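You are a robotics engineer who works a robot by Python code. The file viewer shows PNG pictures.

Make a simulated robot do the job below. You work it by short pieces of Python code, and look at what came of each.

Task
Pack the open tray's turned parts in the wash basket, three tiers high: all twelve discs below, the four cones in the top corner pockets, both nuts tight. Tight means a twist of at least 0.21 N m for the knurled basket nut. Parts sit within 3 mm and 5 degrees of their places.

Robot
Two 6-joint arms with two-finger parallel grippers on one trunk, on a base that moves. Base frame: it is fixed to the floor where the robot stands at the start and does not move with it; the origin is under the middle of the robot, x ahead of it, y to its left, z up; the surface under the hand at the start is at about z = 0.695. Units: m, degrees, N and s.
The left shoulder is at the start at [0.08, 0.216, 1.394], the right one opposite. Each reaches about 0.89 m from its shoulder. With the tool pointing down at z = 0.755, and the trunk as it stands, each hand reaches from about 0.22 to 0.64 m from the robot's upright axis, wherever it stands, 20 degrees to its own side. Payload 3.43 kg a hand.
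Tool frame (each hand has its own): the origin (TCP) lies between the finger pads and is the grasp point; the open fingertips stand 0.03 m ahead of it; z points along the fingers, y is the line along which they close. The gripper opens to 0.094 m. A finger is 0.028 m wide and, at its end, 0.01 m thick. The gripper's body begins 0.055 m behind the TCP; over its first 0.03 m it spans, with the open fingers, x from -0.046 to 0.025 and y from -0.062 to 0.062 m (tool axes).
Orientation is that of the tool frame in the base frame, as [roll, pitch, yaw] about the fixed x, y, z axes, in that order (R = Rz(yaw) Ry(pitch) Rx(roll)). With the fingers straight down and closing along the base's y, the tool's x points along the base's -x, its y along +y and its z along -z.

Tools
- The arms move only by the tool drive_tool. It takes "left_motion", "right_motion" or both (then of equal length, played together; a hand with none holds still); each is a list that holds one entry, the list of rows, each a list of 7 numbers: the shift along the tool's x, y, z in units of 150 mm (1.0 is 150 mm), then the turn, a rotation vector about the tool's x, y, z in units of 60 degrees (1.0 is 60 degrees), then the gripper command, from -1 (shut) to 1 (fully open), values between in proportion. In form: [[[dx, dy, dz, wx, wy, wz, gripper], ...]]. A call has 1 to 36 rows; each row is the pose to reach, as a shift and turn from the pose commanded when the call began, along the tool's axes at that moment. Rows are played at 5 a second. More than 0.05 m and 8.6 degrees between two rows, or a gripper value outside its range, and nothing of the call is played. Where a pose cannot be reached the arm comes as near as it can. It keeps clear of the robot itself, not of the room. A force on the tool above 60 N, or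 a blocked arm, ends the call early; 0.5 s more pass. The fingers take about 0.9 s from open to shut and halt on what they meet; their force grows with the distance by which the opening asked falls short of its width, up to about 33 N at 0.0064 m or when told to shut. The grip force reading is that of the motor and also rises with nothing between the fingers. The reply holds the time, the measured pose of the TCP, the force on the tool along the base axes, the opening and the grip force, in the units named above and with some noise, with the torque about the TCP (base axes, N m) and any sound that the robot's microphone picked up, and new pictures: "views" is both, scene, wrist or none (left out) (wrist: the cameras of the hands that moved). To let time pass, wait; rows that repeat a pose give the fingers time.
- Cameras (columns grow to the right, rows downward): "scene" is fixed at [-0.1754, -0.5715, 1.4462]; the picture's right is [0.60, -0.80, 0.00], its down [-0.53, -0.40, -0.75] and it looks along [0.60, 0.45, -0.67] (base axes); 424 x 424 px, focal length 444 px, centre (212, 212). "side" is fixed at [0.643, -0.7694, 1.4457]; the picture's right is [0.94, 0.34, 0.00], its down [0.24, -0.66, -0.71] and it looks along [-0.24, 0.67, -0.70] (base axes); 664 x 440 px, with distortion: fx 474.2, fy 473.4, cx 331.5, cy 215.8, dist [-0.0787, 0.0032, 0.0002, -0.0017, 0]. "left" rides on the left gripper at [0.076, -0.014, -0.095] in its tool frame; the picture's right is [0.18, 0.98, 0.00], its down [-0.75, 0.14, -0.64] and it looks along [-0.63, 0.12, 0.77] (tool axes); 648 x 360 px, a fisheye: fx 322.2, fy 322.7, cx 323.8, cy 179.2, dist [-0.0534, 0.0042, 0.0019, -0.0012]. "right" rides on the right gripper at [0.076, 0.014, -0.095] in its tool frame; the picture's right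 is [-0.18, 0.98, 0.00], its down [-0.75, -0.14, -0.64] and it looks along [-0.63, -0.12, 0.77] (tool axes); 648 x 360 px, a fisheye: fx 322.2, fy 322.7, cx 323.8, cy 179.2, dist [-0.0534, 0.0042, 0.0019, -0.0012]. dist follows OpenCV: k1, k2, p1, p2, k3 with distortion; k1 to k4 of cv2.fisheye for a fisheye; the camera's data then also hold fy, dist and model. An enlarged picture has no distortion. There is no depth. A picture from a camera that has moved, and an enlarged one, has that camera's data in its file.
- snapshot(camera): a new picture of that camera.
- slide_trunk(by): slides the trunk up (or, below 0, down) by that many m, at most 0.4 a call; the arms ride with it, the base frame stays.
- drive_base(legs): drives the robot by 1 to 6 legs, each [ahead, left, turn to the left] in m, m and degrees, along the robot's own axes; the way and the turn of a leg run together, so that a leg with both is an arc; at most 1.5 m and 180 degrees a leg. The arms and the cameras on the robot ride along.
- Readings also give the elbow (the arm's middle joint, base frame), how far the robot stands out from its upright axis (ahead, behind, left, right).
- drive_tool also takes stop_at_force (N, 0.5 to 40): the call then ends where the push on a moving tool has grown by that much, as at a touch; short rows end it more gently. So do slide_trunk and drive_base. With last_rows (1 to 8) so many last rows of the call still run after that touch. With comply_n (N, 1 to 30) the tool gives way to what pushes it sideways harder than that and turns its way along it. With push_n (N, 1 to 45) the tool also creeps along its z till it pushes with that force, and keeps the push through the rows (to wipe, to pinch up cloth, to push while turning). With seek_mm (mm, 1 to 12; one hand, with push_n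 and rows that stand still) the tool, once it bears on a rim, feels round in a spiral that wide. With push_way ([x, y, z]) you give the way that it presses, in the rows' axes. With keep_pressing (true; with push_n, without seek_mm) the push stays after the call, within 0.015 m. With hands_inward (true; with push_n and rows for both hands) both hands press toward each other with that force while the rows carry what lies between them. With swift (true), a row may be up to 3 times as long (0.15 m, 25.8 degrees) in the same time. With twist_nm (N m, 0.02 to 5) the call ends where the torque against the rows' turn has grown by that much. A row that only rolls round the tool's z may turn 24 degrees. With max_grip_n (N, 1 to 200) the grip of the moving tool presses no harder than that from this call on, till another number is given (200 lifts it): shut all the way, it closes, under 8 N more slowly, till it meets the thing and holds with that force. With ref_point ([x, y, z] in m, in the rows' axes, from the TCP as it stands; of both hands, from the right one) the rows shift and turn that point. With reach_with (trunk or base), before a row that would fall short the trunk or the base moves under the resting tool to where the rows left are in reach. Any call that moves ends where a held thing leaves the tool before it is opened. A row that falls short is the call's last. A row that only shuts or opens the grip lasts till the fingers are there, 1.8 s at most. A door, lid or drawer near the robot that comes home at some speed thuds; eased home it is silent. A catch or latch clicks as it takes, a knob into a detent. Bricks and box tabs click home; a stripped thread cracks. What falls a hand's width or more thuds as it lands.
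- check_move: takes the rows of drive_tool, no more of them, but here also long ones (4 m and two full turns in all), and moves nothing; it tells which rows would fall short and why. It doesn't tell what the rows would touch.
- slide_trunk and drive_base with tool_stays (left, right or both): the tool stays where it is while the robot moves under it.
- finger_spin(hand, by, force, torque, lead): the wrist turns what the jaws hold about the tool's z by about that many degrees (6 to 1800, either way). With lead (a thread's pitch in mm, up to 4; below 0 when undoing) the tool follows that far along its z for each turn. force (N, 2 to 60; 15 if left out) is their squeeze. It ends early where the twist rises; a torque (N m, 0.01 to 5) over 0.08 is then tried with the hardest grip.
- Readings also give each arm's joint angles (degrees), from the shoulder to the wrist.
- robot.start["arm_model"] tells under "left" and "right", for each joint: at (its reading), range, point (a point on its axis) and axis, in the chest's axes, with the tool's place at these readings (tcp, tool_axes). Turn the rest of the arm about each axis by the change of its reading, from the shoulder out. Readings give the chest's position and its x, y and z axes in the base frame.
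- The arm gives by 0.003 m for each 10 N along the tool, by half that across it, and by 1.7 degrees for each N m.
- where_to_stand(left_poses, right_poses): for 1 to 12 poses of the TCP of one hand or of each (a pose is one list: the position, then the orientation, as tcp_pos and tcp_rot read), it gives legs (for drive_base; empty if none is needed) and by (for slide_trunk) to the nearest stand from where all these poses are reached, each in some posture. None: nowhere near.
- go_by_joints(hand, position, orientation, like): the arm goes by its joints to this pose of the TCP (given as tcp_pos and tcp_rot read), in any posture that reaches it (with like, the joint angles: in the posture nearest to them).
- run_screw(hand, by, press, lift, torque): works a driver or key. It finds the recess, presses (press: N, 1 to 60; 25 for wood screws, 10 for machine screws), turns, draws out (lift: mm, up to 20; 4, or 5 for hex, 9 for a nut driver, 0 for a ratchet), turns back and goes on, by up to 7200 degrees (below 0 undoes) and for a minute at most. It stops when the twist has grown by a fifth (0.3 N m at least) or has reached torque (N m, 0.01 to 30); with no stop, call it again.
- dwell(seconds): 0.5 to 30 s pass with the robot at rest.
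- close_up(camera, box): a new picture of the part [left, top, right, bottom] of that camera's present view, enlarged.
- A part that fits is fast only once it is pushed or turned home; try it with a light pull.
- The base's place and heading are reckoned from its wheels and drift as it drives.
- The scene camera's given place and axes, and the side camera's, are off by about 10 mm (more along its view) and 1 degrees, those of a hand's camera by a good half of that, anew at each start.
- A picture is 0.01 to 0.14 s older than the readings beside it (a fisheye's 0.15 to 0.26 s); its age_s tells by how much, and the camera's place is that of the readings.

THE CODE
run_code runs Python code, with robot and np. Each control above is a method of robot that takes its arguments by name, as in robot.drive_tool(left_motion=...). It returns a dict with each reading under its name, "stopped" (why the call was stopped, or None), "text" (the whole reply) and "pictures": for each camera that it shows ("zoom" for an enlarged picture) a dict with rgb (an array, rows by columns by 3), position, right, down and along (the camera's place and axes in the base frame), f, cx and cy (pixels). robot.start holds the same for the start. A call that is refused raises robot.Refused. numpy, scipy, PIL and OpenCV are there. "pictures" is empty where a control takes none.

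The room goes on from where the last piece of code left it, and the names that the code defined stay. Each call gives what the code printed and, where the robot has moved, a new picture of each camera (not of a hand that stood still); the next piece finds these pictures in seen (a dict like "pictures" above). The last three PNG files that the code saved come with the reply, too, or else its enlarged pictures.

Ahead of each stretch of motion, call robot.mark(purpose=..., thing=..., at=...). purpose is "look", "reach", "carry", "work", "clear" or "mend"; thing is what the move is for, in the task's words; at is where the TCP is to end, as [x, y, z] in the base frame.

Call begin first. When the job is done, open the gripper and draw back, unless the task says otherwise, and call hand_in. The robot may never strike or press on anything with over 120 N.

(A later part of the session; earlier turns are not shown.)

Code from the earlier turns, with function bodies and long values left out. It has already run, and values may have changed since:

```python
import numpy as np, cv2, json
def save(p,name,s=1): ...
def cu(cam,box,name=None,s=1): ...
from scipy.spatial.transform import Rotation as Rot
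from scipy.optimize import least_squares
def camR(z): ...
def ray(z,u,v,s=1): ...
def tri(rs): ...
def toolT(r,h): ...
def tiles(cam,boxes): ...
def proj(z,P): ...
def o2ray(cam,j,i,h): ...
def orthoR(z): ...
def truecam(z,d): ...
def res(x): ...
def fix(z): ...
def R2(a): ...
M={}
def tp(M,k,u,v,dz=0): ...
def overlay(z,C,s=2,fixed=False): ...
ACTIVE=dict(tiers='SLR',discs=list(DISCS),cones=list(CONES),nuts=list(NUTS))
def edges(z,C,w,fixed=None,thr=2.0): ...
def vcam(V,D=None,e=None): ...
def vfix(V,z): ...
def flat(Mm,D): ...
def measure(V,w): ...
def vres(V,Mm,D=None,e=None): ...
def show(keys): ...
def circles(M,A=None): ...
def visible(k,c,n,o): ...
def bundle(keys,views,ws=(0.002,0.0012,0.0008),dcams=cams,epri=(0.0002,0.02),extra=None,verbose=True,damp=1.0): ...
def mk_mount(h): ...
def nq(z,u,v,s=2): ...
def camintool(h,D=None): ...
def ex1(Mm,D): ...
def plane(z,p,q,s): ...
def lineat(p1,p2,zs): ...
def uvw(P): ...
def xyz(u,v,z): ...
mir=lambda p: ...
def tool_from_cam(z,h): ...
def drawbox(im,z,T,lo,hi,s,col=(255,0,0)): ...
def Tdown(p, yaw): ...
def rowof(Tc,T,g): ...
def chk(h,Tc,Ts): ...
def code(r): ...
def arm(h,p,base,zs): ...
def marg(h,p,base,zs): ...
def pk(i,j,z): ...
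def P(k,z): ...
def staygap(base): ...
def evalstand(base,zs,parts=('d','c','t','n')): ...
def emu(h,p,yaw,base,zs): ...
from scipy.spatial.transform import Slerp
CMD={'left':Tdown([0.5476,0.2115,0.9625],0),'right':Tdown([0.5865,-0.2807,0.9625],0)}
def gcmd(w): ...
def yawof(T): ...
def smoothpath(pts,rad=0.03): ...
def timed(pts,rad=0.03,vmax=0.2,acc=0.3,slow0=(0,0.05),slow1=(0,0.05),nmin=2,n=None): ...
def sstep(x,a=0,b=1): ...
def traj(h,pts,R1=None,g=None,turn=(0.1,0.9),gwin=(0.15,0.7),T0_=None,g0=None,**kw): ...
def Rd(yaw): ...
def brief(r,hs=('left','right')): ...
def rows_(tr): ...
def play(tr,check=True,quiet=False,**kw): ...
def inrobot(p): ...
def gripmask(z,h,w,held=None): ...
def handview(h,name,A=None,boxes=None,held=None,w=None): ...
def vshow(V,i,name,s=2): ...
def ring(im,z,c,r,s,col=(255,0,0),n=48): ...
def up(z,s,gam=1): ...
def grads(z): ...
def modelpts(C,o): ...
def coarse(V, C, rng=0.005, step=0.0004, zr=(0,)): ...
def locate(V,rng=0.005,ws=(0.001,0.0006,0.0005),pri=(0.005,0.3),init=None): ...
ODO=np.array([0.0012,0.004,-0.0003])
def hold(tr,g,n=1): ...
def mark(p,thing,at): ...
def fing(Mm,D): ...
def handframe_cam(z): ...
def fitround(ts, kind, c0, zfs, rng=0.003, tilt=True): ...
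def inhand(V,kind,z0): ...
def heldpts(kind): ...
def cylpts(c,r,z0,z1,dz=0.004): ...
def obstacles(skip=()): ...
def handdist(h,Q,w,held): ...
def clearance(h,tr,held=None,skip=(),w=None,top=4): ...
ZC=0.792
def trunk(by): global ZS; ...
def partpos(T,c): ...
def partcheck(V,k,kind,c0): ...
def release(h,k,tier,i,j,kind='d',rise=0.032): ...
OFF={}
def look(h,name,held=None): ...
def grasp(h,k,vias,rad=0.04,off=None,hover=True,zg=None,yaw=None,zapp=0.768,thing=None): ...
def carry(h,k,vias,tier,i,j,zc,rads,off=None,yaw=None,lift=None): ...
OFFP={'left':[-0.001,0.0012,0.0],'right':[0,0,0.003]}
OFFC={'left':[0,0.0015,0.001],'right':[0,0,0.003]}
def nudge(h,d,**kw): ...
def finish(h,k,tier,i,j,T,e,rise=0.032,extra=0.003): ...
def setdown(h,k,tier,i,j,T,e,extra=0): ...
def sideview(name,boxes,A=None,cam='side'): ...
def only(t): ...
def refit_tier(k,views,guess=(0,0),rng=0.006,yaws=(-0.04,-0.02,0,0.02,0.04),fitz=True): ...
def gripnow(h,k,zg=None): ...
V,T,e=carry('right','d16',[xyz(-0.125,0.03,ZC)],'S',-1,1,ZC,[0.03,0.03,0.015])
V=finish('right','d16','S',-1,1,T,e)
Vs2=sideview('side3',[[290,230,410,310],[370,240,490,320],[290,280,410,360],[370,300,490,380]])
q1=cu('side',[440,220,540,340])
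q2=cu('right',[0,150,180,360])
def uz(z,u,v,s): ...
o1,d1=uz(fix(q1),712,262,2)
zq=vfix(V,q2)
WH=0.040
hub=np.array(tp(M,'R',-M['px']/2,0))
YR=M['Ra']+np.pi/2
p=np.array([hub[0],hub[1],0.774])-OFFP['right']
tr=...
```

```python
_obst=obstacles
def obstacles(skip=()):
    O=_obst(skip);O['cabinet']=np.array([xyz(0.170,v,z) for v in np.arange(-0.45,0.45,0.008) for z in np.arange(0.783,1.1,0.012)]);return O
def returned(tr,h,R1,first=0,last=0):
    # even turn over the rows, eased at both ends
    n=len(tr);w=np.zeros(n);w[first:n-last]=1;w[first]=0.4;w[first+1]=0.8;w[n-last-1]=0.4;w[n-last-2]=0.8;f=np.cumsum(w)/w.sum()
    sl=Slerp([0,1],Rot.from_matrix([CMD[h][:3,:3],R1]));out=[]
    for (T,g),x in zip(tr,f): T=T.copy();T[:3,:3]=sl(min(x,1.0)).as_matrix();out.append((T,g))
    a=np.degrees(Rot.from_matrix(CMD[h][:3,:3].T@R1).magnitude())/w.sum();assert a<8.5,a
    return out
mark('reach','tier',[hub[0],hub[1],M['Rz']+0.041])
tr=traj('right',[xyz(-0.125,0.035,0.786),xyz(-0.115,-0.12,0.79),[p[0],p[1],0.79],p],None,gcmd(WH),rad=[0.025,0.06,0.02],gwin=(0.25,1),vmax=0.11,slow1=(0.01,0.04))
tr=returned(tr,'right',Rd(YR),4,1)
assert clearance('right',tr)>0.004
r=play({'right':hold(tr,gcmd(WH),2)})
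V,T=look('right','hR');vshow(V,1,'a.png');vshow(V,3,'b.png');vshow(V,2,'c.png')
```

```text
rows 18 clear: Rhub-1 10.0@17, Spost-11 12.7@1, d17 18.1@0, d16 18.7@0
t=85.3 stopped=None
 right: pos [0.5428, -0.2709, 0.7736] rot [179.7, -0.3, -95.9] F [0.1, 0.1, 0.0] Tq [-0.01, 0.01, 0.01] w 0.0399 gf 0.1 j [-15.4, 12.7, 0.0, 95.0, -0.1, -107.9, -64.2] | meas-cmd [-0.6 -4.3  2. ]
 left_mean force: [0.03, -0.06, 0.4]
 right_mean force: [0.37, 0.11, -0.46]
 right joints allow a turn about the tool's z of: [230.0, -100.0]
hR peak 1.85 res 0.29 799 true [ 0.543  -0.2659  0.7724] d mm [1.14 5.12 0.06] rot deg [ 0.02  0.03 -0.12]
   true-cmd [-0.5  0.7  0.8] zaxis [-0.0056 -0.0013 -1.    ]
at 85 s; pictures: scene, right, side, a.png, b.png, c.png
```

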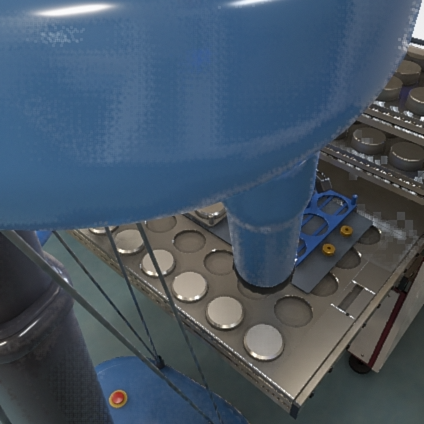

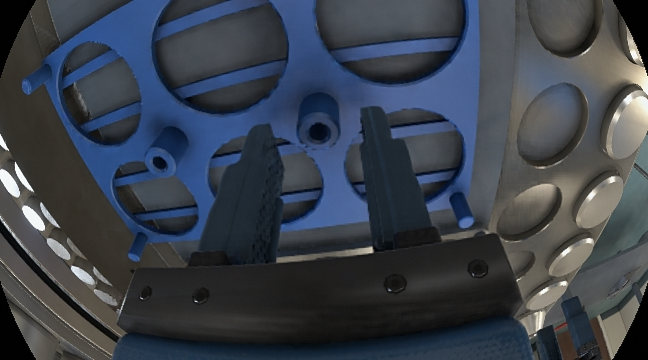

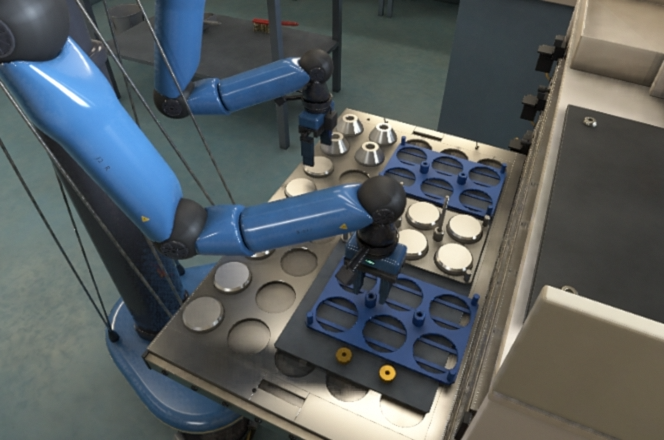

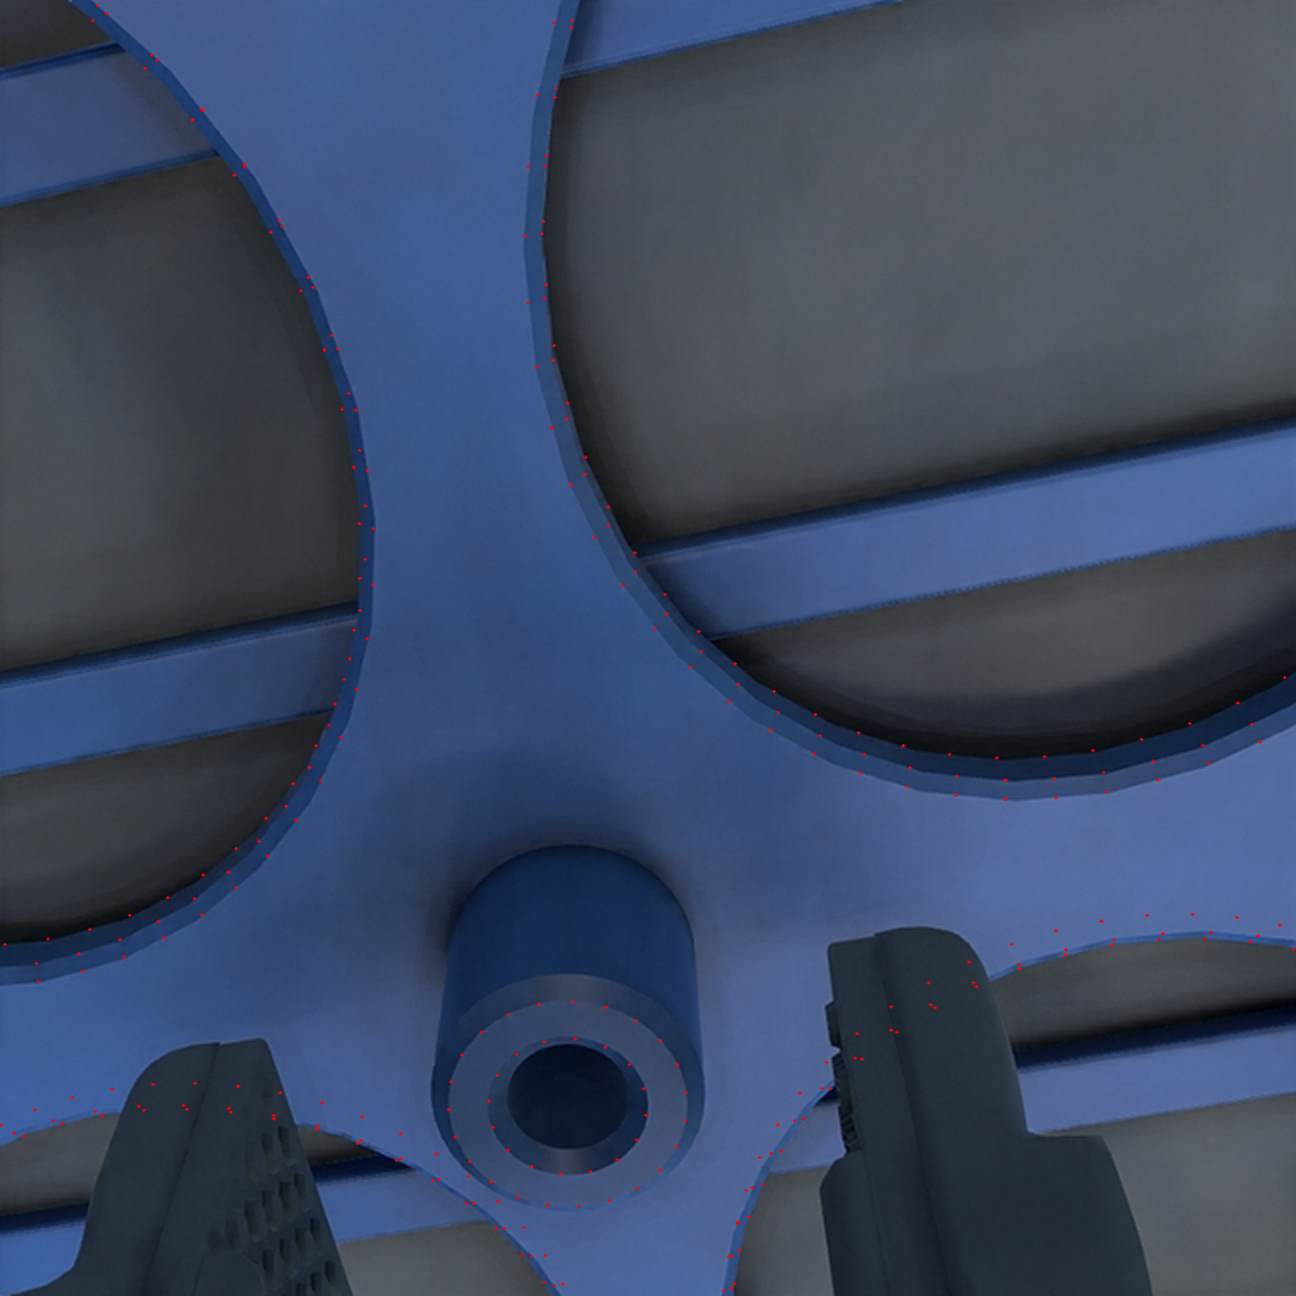

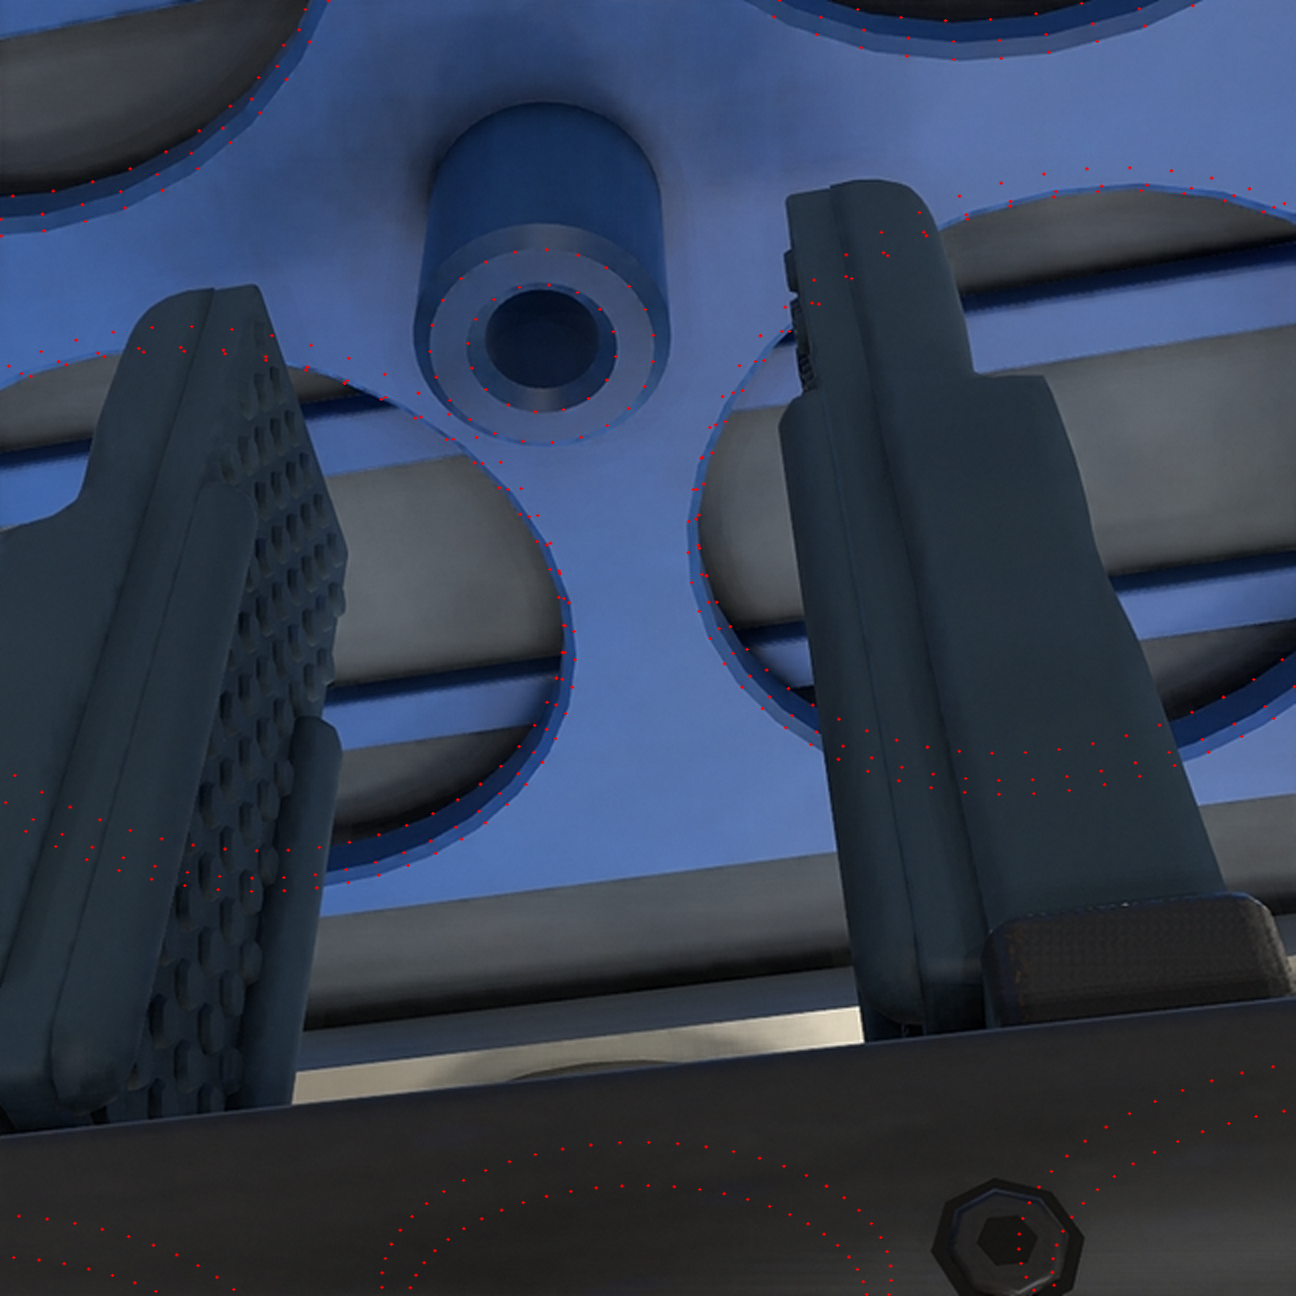

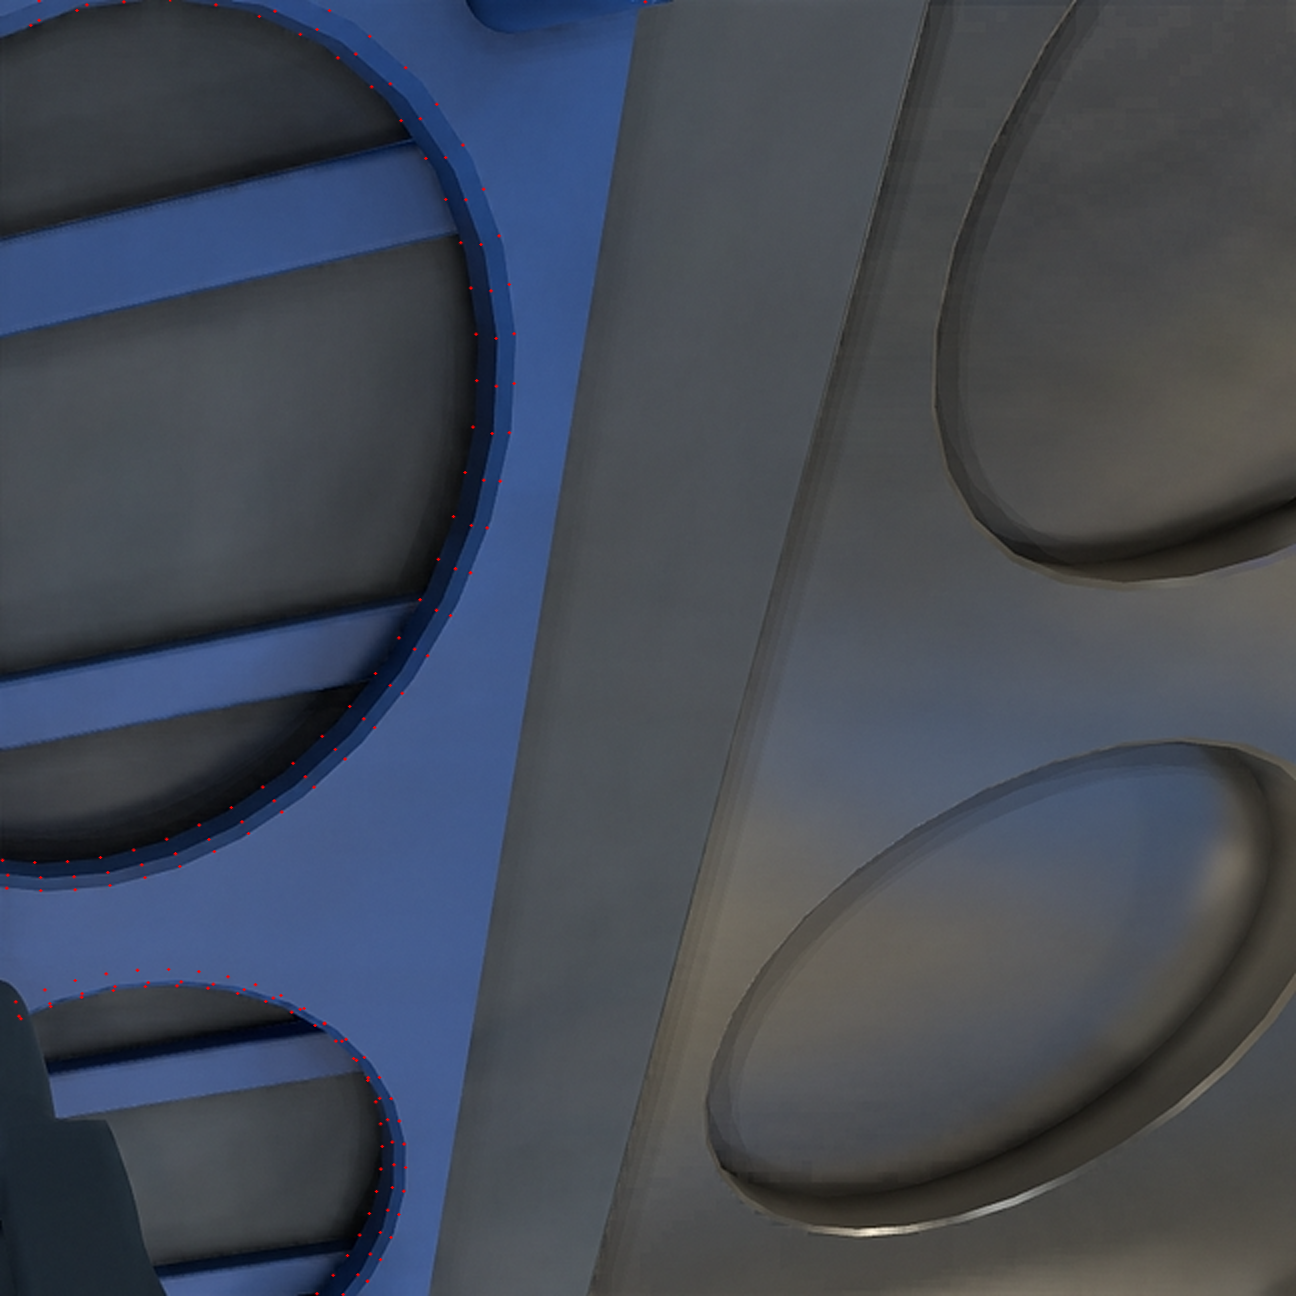

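```python
def tiercircles():
    Mm=dict(M);Mm.update(Rx=0,Ry=0,Rz=0,Ra=0);return circles(Mm,dict(tiers=['R'],discs=[],cones=[],nuts=[],rods=()))
def intier(zf,Tt):
    z=dict(zf);z['position']=Tt[:3,:3].T@(zf['position']-Tt[:3,3]);z['right'],z['down'],z['along']=camR(zf)@Tt[:3,:3];return z
def fittier(ts,zfs,Tt,ws=(0.003,0.0015,0.0008,0.0005),verbose=True):
    C=tiercircles();Tt=Tt.copy()
    for w in ws:
        E=[];Os=[];Ds=[]
        for z,zf in zip(ts,zfs):
            e=edges(z,C,w,intier(zf,Tt))
            if not e: continue
            E+=e;Os+=[zf['position']]*len(e);Ds+=list(np.array([[a[1],a[2],1] for a in e])@camR(zf))
        Os=np.array(Os);Ds=np.array(Ds);Cc=np.array([C[e[0]] for e in E]);sr=np.array([e[3] for e in E])
        def Tx(x):
            T_=Tt.copy();T_[:3,:3]=Tt[:3,:3]@Rot.from_rotvec(x[3:]).as_matrix();T_[:3,3]+=x[:3];return T_
        def f(x):
            T_=Tx(x);o=(Os-T_[:3,3])@T_[:3,:3];d=Ds@T_[:3,:3];Pp=o+d*((Cc[:,2]-o[:,2])/d[:,2])[:,None]
            return (np.hypot(Pp[:,0]-Cc[:,0],Pp[:,1]-Cc[:,1])-Cc[:,3])*sr
        s=least_squares(f,np.zeros(6),loss='cauchy',f_scale=max(0.7,w*800),x_scale=[1e-3]*3+[1e-2]*3);Tt=Tx(s.x)
    if verbose: print('   tier fit res %.2f'%np.median(abs(s.fun)),len(E))
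    return Tt
def tierT(k):
    T_=np.eye(4);T_[:3,:3]=Rot.from_euler('z',M[k+'a']).as_matrix();T_[:3,3]=M[k+'x'],M[k+'y'],M[k+'z'];return T_
def toolcam(z):
    o,R=camintool(z['cam']);zf=dict(z);zf['position']=o;zf['right'],zf['down'],zf['along']=R;return zf
def tdesc(Tt):
    Ts=tierT('S');D=np.linalg.inv(Ts)@Tt;rv=np.degrees(Rot.from_matrix(D[:3,:3]).as_rotvec())
    hs=[(D@[i*M['px']/2,0,-0.008,1])[:3]-[i*M['px']/2,0,0] for i in(-1,1)]
    return f'rot(u,v,z) deg {np.round(rv,2)} bore near mm {np.round(hs[0]*1000,2)} far {np.round(hs[1]*1000,2)}'
HBT={'right':[[110,0,290,150],[240,0,420,150],[380,0,560,150],[230,100,440,270],[20,20,220,260]],
     'left':[[90,0,270,150],[230,0,420,150],[380,0,560,150],[210,100,420,250],[430,20,630,260]]}
ZH=M['Rz']+0.041;p=np.array([hub[0],hub[1],ZH])-OFF['right']-[0,0,0.001]
mark('reach','tier',[hub[0],hub[1],ZH])
tr=traj('right',[[p[0],p[1],0.765],p],rad=0.004,vmax=0.04)
r=play({'right':hold(hold(tr,gcmd(WH),1),-1,2)})
V=handview('right','gR',boxes=HBT['right']);T,Tn=locate(V,init=ODO);print((T[:3,3]-CMD['right'][:3,3])*1000)
TIN=fittier(V['tiles'],[toolcam(z) for z in V['tiles']],np.linalg.inv(T)@tierT('R'));print(TIN);print(tdesc(T@TIN))
assert 0.018<r['right_width']<0.024
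ACTIVE['tiers']=['S','L']
mark('carry','tier',xyz(-0.0475,0,M['Sz']+0.076))
p0=CMD['right'][:3,3].copy();eu=np.r_[R2(M['Sa'])@[1,0],0]
tr=traj('right',[p0+[0,0,0.012],p0-0.0272*eu+[0,0,0.024]],rad=0.008,vmax=0.05)
r=play({'right':hold(tr,-1,2)})
V=handview('right','lR',boxes=HBT['right'])
TIN2=fittier(V['tiles'],[toolcam(z) for z in V['tiles']],TIN);print(TIN2);print('slip deg',np.degrees(Rot.from_matrix(TIN[:3,:3].T@TIN2[:3,:3]).as_rotvec()))
z=V['tiles'][4];save(overlay(intier(toolcam(z),TIN2),tiercircles(),2,True),'a.png')
```

```text
t=87.1 stopped=None
 right: pos [0.5425, -0.2733, 0.7518] rot [-180.0, 0.1, -95.9] F [0.2, 0.7, 0.5] Tq [0.0, -0.03, -0.01] w 0.0214 gf 32.8 j [-15.1, 11.8, 0.0, 92.4, 0.1, -104.2, -64.4] | meas-cmd [-1.4 -6.   0.3]
 left_mean force: [0.09, 0.19, -0.11]
 right_mean force: [0.02, 0.07, 0.1]
 right joints allow a turn about the tool's z of: [230.0, -100.0]
gR peak 1.67 res 0.36 745 true [ 0.5434 -0.2677  0.7525] d mm [-0.12  6.14 -0.16] rot deg [ 0.   -0.09 -0.09]
[-0.4896 -0.351   0.9375]
   tier fit res 0.34 675
[[-0.0036 -1.     -0.0038 -0.001 ]
 [-1.      0.0036 -0.0015 -0.0473]
 [ 0.0015  0.0038 -1.      0.0402]
 [ 0.      0.      0.      1.    ]]
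rot(u,v,z) deg [ 0.05 -0.02 -0.01] bore near mm [  27.23 -218.4    -8.11] far [  27.23 -218.42   -8.07]
t=88.6 stopped=None
 right: pos [0.5168, -0.2703, 0.7778] rot [179.8, 0.1, -95.9] F [-0.3, 0.3, -2.6] Tq [0.0, 0.07, 0.0] w 0.0214 gf 33.3 j [-16.8, 9.0, 0.0, 100.7, 0.1, -109.8, -62.7] | meas-cmd [-0.1 -5.7  2.3]
 left_mean force: [0.18, 0.17, -0.19]
 right_mean force: [-0.16, -0.15, -2.1]
 right joints allow a turn about the tool's z of: [230.0, -110.0]
   tier fit res 0.34 683
[[-0.0036 -1.     -0.0041 -0.0011]
 [-1.      0.0036 -0.0018 -0.0473]
 [ 0.0018  0.0041 -1.      0.0402]
 [ 0.      0.      0.      1.    ]]
slip deg [-0.0164  0.0152  0.0009]
at 89 s; pictures: scene, right, side, a.png
```

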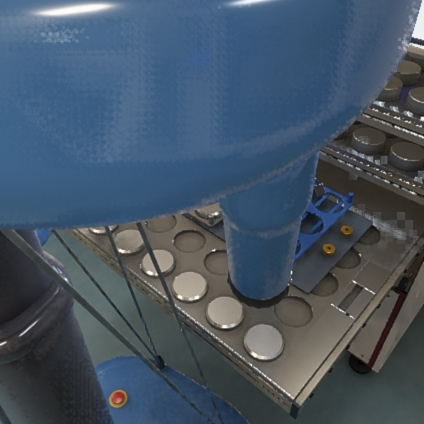

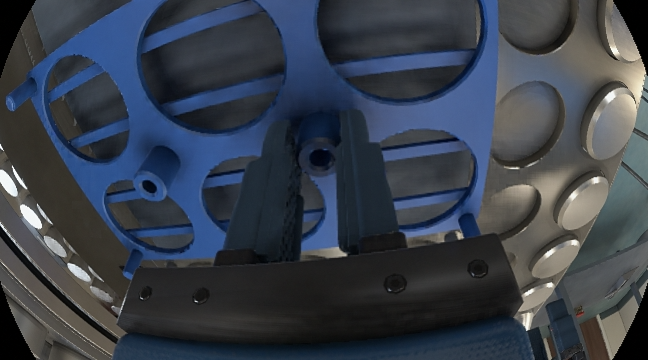

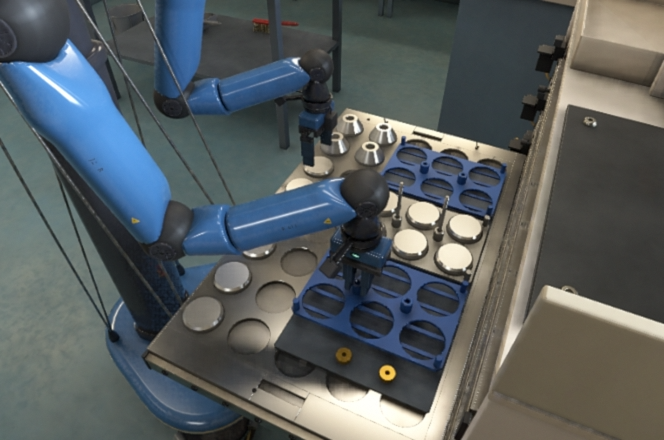

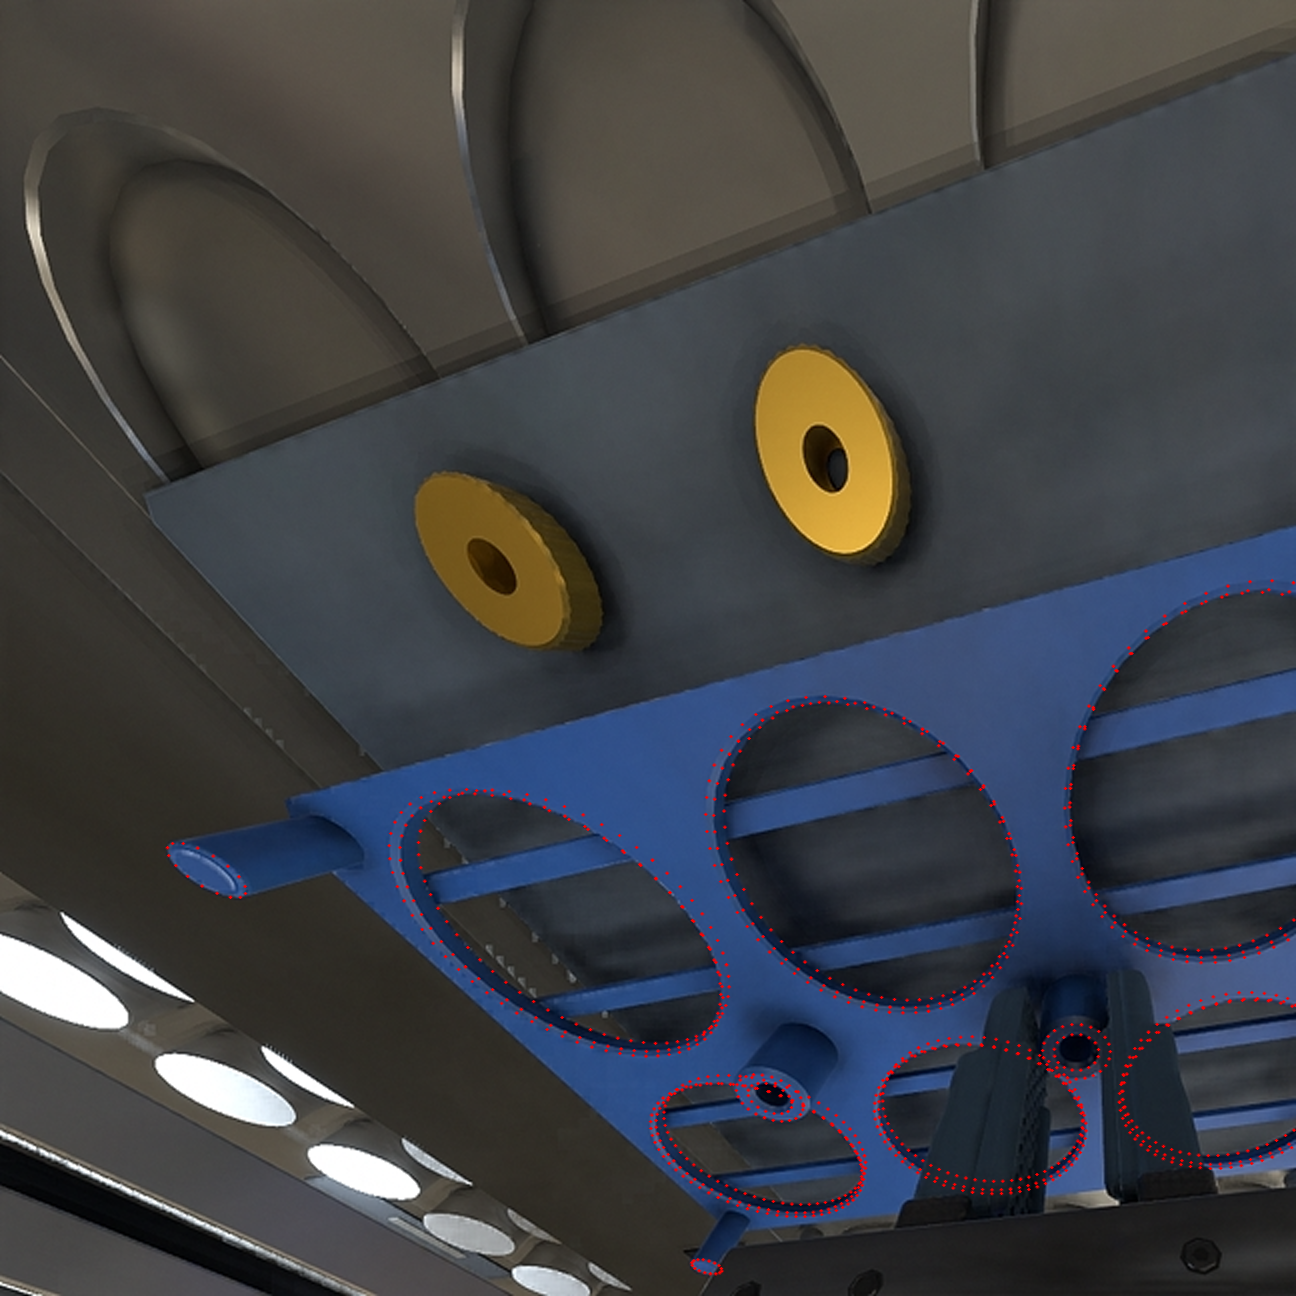

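```python
def tierclear(h,tr,TIN_):
    O=obstacles();res={};Ts=[CMD[h]]+[T for T,g in tr]
    for n in range(len(tr)):
        for f in (0.25,0.5,0.75,1):
            T=Ts[n+1].copy();T[:3,3]=Ts[n][:3,3]*(1-f)+T[:3,3]*f;Tt=T@TIN_
            for k,Q in O.items():
                q=(Q-Tt[:3,3])@Tt[:3,:3];d=np.linalg.norm(np.maximum(np.maximum(np.array([-0.143,-0.095,-0.0134])-q,q-np.array([0.143,0.095,0.025])),0),axis=1).min()
                if d<res.get(k,(1,))[0]: res[k]=(d,n)
    o=sorted(res.items(),key=lambda x:x[1][0]);print('tier clear:',', '.join(f'{k} {d*1000:.1f}@{n}' for k,(d,n) in o[:4]));return o[0][1][0]
TIN=TIN2
mark('carry','tier',xyz(-0.0475,0,M['Sz']+0.076))
trunk(0.06)
Tt=tierT('S');Tt[2,3]=M['Sz']+0.121+0.0185;Tg=Tt@np.linalg.inv(TIN);print(Tg)
pg=Tg[:3,3]-[0,-0.0005,0.001];ev=np.r_[R2(M['Sa'])@[0,1],0]
tr=traj('right',[pg-0.135*ev+[0,0,0.003],pg-0.02*ev+[0,0,0.003],pg],Tg[:3,:3],rad=[0.035,0.02],vmax=0.12,acc=0.2)
assert tierclear('right',tr,TIN)>0.003 and clearance('right',tr,w=0.022)>0.004
r=play({'right':hold(tr,-1,3)})
def tiermeasure(h,name,side=None):
    V=handview(h,name,boxes=HBT[h]);TI=fittier(V['tiles'],[toolcam(z) for z in V['tiles']],TIN,ws=(0.001,0.0005))
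    return V,TI
V,TI=tiermeasure('right','aR')
Vs=sideview('sR',[[320,130,440,210],[400,140,520,220],[320,190,440,270],[400,210,520,290]])
Ts_=fittier(Vs['tiles'],[fix(z) for z in Vs['tiles']],CMD['right']@TI);print('side:',tdesc(Ts_))
q1=cu('side',[320,140,520,290]);q1['cam']='side';save(overlay(intier(fix(q1),Ts_),tiercircles(),2,True),'a.png')
save(V['tiles'][4],'b.png',2);save(V['tiles'][1],'c.png',2)
```

```text
trunk 0.0596000000000001 1.3225
t=89.9 stopped=None
 left: pos [0.2989, 0.0926, 0.8302] rot [-179.7, -0.3, 174.4] F [0.5, 0.6, -0.4] Tq [0.01, -0.02, -0.01] w 0.0859 gf 0.0 j [18.2, -22.4, 0.0, 130.1, 0.2, -108.0, -28.3] | meas-cmd [-2.8 -4.3  0.1]
 right: pos [0.5163, -0.2692, 0.8371] rot [179.8, 0.0, -95.9] F [-0.6, 1.1, -2.2] Tq [0.02, 0.07, 0.04] w 0.0214 gf 33.2 j [-16.8, 9.0, 0.0, 100.5, 0.1, -109.6, -62.7] | meas-cmd [-0.6 -4.6  2. ]
[[-0.1047 -0.9945  0.0022  0.5384]
 [-0.9945  0.1047  0.0039 -0.0476]
 [-0.0041 -0.0018 -1.      0.8921]
 [ 0.      0.      0.      1.    ]]
tier clear: rod-1 4.1@12, rod1 4.1@12, cabinet 26.2@0, Spost1-1 54.3@0
rows 13 clear: rod-1 28.5@12, rod1 74.7@12, Shub-1 123.6@12, nn 128.6@0
t=93.2 stopped=None
 right: pos [0.5364, -0.0497, 0.8929] rot [179.8, 0.1, -95.9] F [-0.2, -0.8, -2.9] Tq [0.0, 0.09, -0.01] w 0.0214 gf 32.5 j [-38.2, 32.8, 0.0, 74.6, 0.2, -107.4, -41.3] | meas-cmd [-2.  -2.6  1.8]
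 left_mean force: [0.04, 0.12, -0.02]
 right_mean force: [-0.26, -0.16, -2.26]
 right joints allow a turn about the tool's z of: [210.0, -130.0]
   tier fit res 0.32 685
   tier fit res 0.78 636
side: rot(u,v,z) deg [-0.82 -0.16 -0.03] bore near mm [ -1.02   3.58 130.82] far [ -1.02   3.54 131.1 ]
at 93 s; pictures: scene, right, left, side, a.png, b.png, c.png
```

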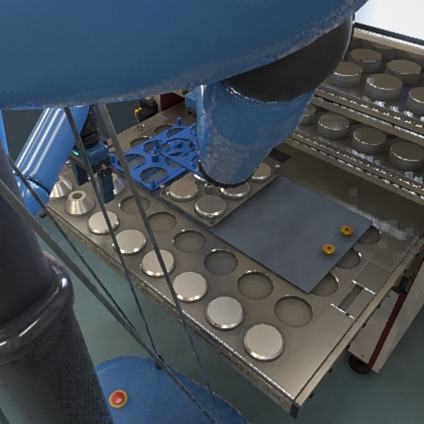

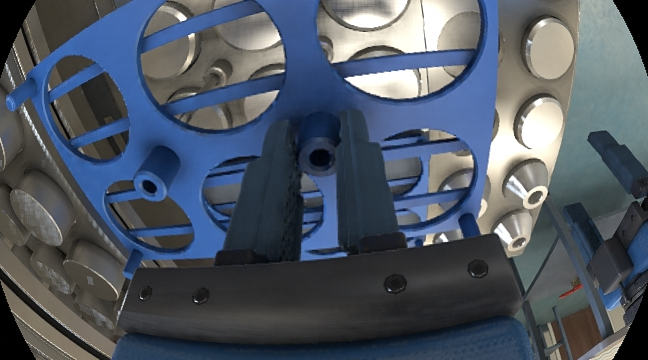

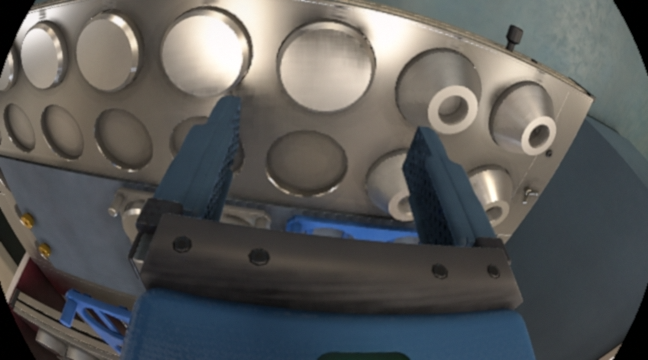

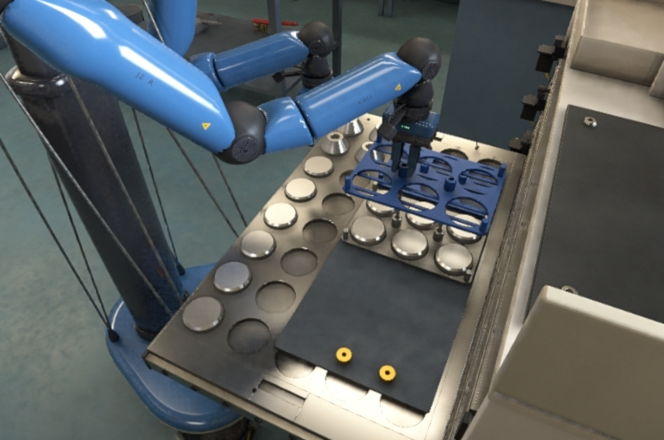

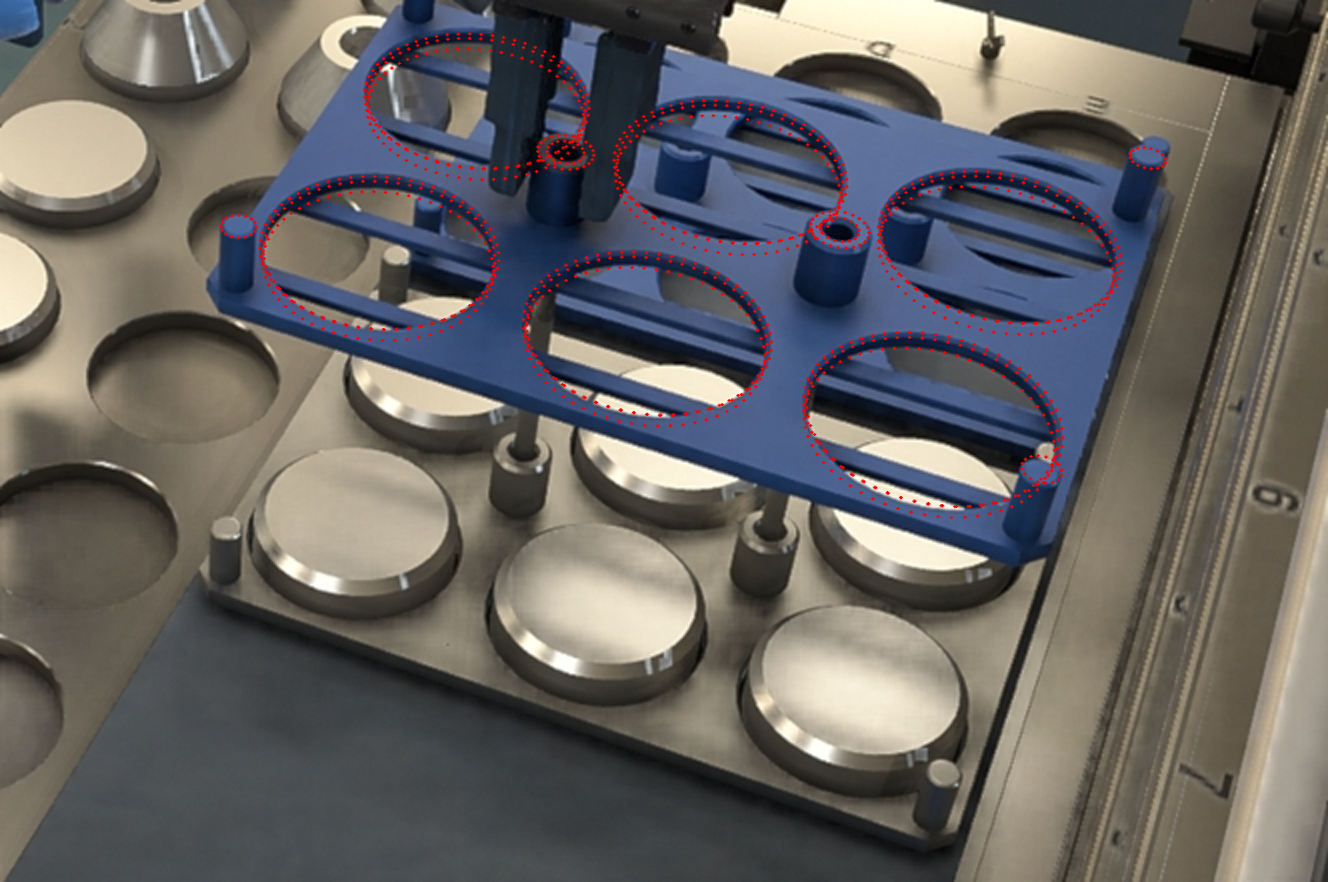

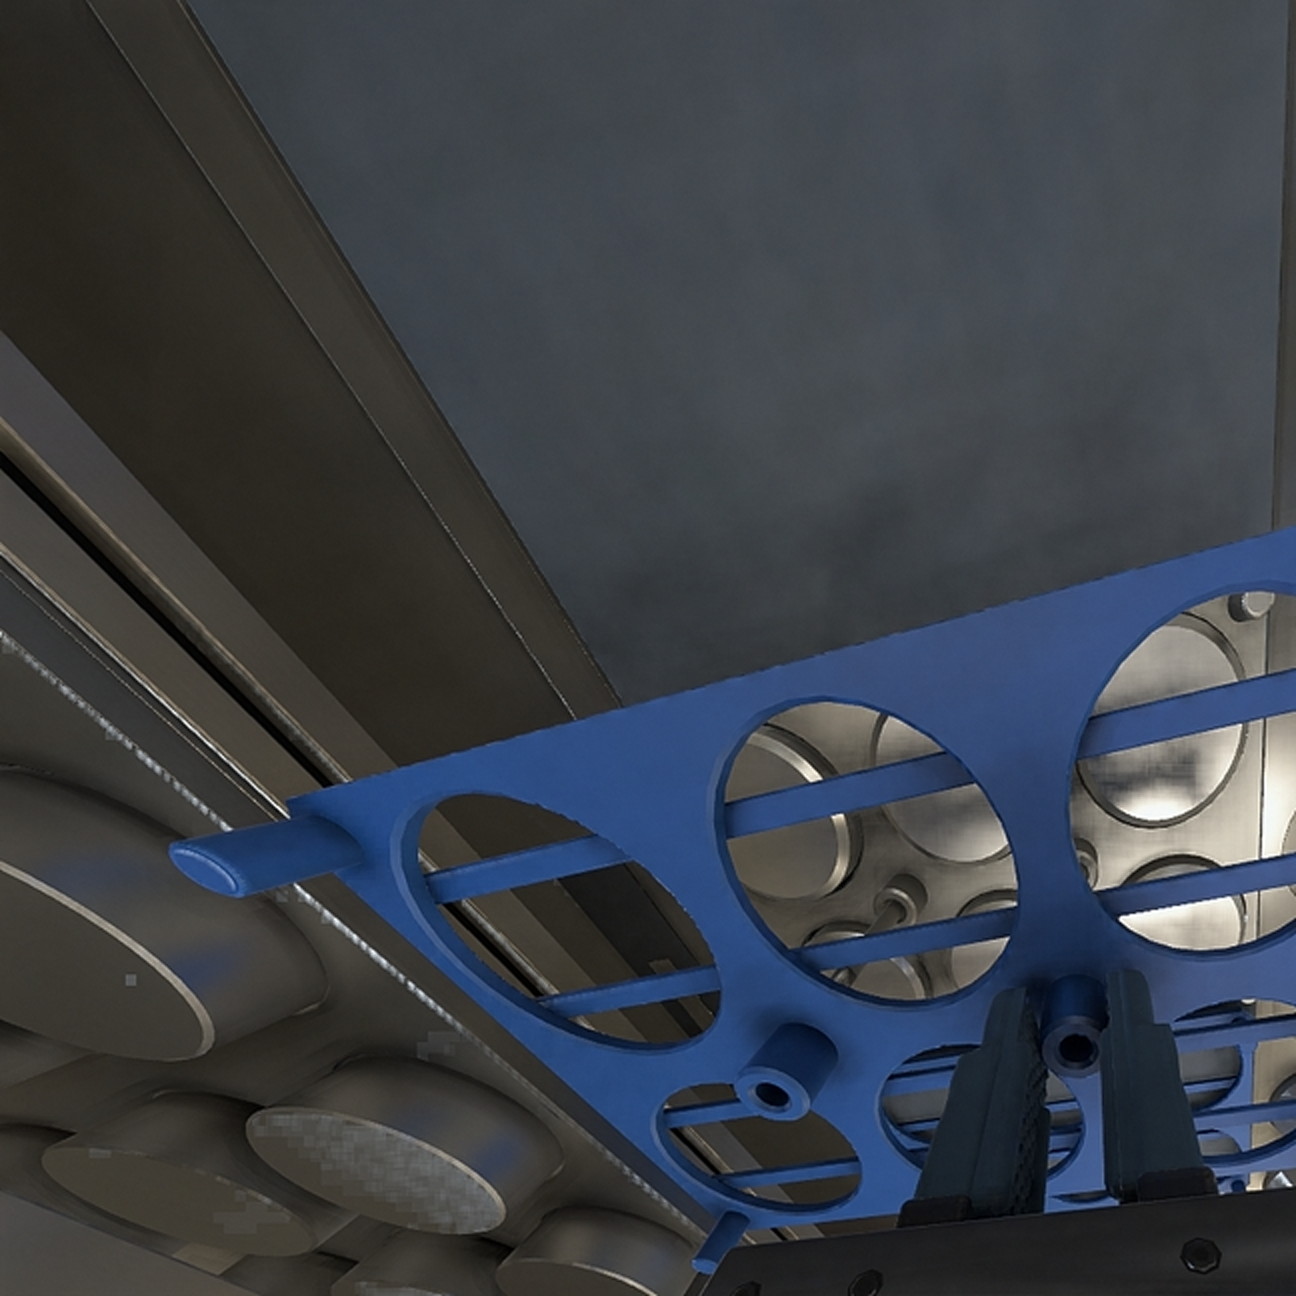

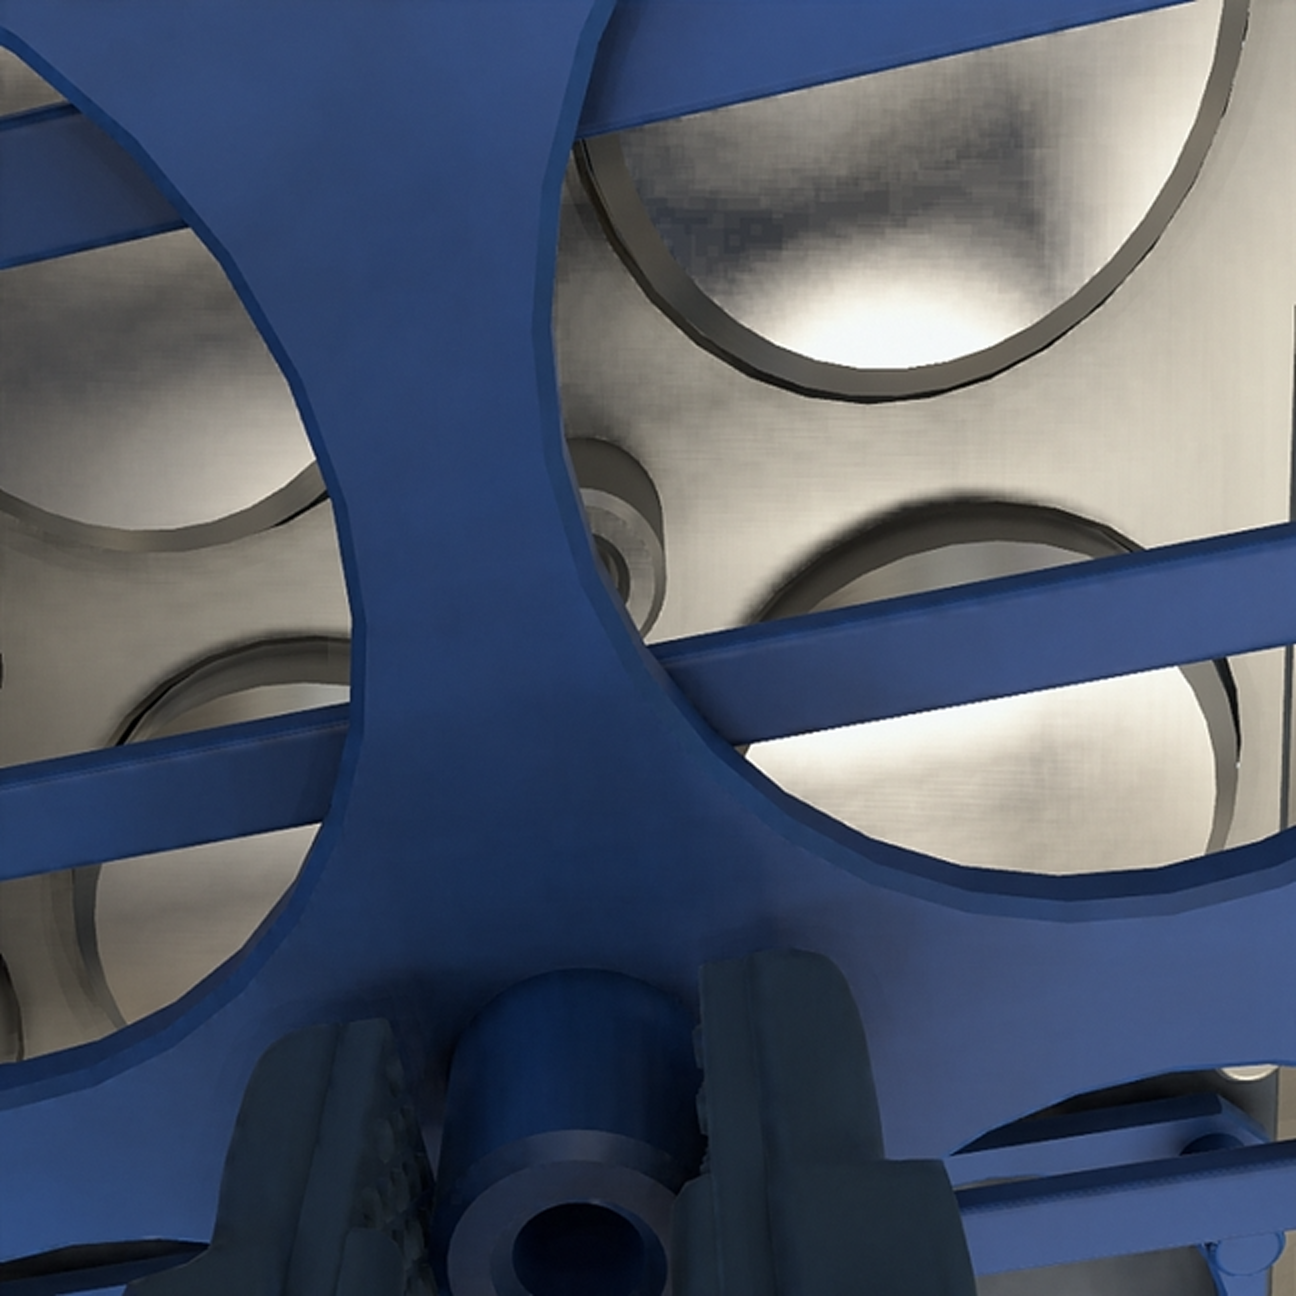

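```python
def tiermask(z,TI):
    zf=intier(toolcam(z),TI);H,W=z['rgb'].shape[:2];U,Vv=np.meshgrid(np.arange(W),np.arange(H))
    d=np.stack([(U-z['cx'])/z['f'],(Vv-z['cy'])/z['f'],np.ones_like(U,float)],-1)@camR(zf);o=zf['position'];m=np.zeros((H,W),bool)
    for h_ in (0,-0.006,-0.010):
        t=(h_-o[2])/d[...,2];x=o[0]+t*d[...,0];y=o[1]+t*d[...,1]
        ins=(t>0)&(abs(x)<0.144)&(abs(y)<0.096)
        hole=np.min([np.hypot(x-a*0.095,abs(y)-0.0475) for a in(-1,0,1)],0)<0.039
        bar=abs(abs(abs(y)-0.0475)-0.0175)<0.0045
        m|=ins&((~hole if h_>-0.008 else False)|(bar if h_<0 else False))
    rgb=z['rgb'].astype(int);m|=(rgb[...,2]>rgb[...,0]*1.5+5)
    return cv2.dilate(m.astype(np.uint8),np.ones((11,11),np.uint8))==0
def tierlook(h,name,side=True):
    V=handview(h,name,boxes=HBT[h]+[[470,0,648,230] if h=='right' else [0,0,180,230]]);TI=fittier(V['tiles'],[toolcam(z) for z in V['tiles']],TIN,ws=(0.001,0.0005))
    for z in V['tiles']: z['mask']=z['mask']&tiermask(z,TI)
    T,Tn=locate(V,init=ODO);print('hand:',tdesc(T@TI),'| true-cmd',np.round((T[:3,3]-CMD[h][:3,3])*1000,1))
    Ts_=None
    if side:
        cx,cy=proj(fix(dict(robot.snapshot(camera='side')['pictures']['side'],cam='side')),(T@TI)[:3,3])[0][0]
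        Vs=sideview('sR',[[cx-100+a,cy-65+b,cx+15+a,cy+12+b] for a in(0,80) for b in(0,55)])
        Ts_=fittier(Vs['tiles'],[fix(z) for z in Vs['tiles']],T@TI,ws=(0.001,0.0006));print('side:',tdesc(Ts_))
    return V,T,TI,Ts_
V,T,TI,Ts_=tierlook('right','aR')
vshow(V,1,'a.png');vshow(V,2,'b.png');save(overlay(intier(fix(q1),Ts_),tiercircles(),2,True),'c.png')
```

```text
tier fit res 0.32 860
aR peak 1.92 res 0.18 728 true [ 0.5383 -0.0437  0.8921] d mm [1.43 5.59 0.09] rot deg [-0.05  0.04 -0.13]
hand: rot(u,v,z) deg [-0.05  0.32  0.02] bore near mm [ -0.82   3.82 131.54] far [ -0.83   3.85 131.  ] | true-cmd [-0.2  3.4  1.1]
   tier fit res 0.28 849
side: rot(u,v,z) deg [-0.02  0.27  0.06] bore near mm [ -1.1    3.5  131.87] far [ -1.1    3.61 131.43]
at 93 s; pictures: a.png, b.png, c.png
```

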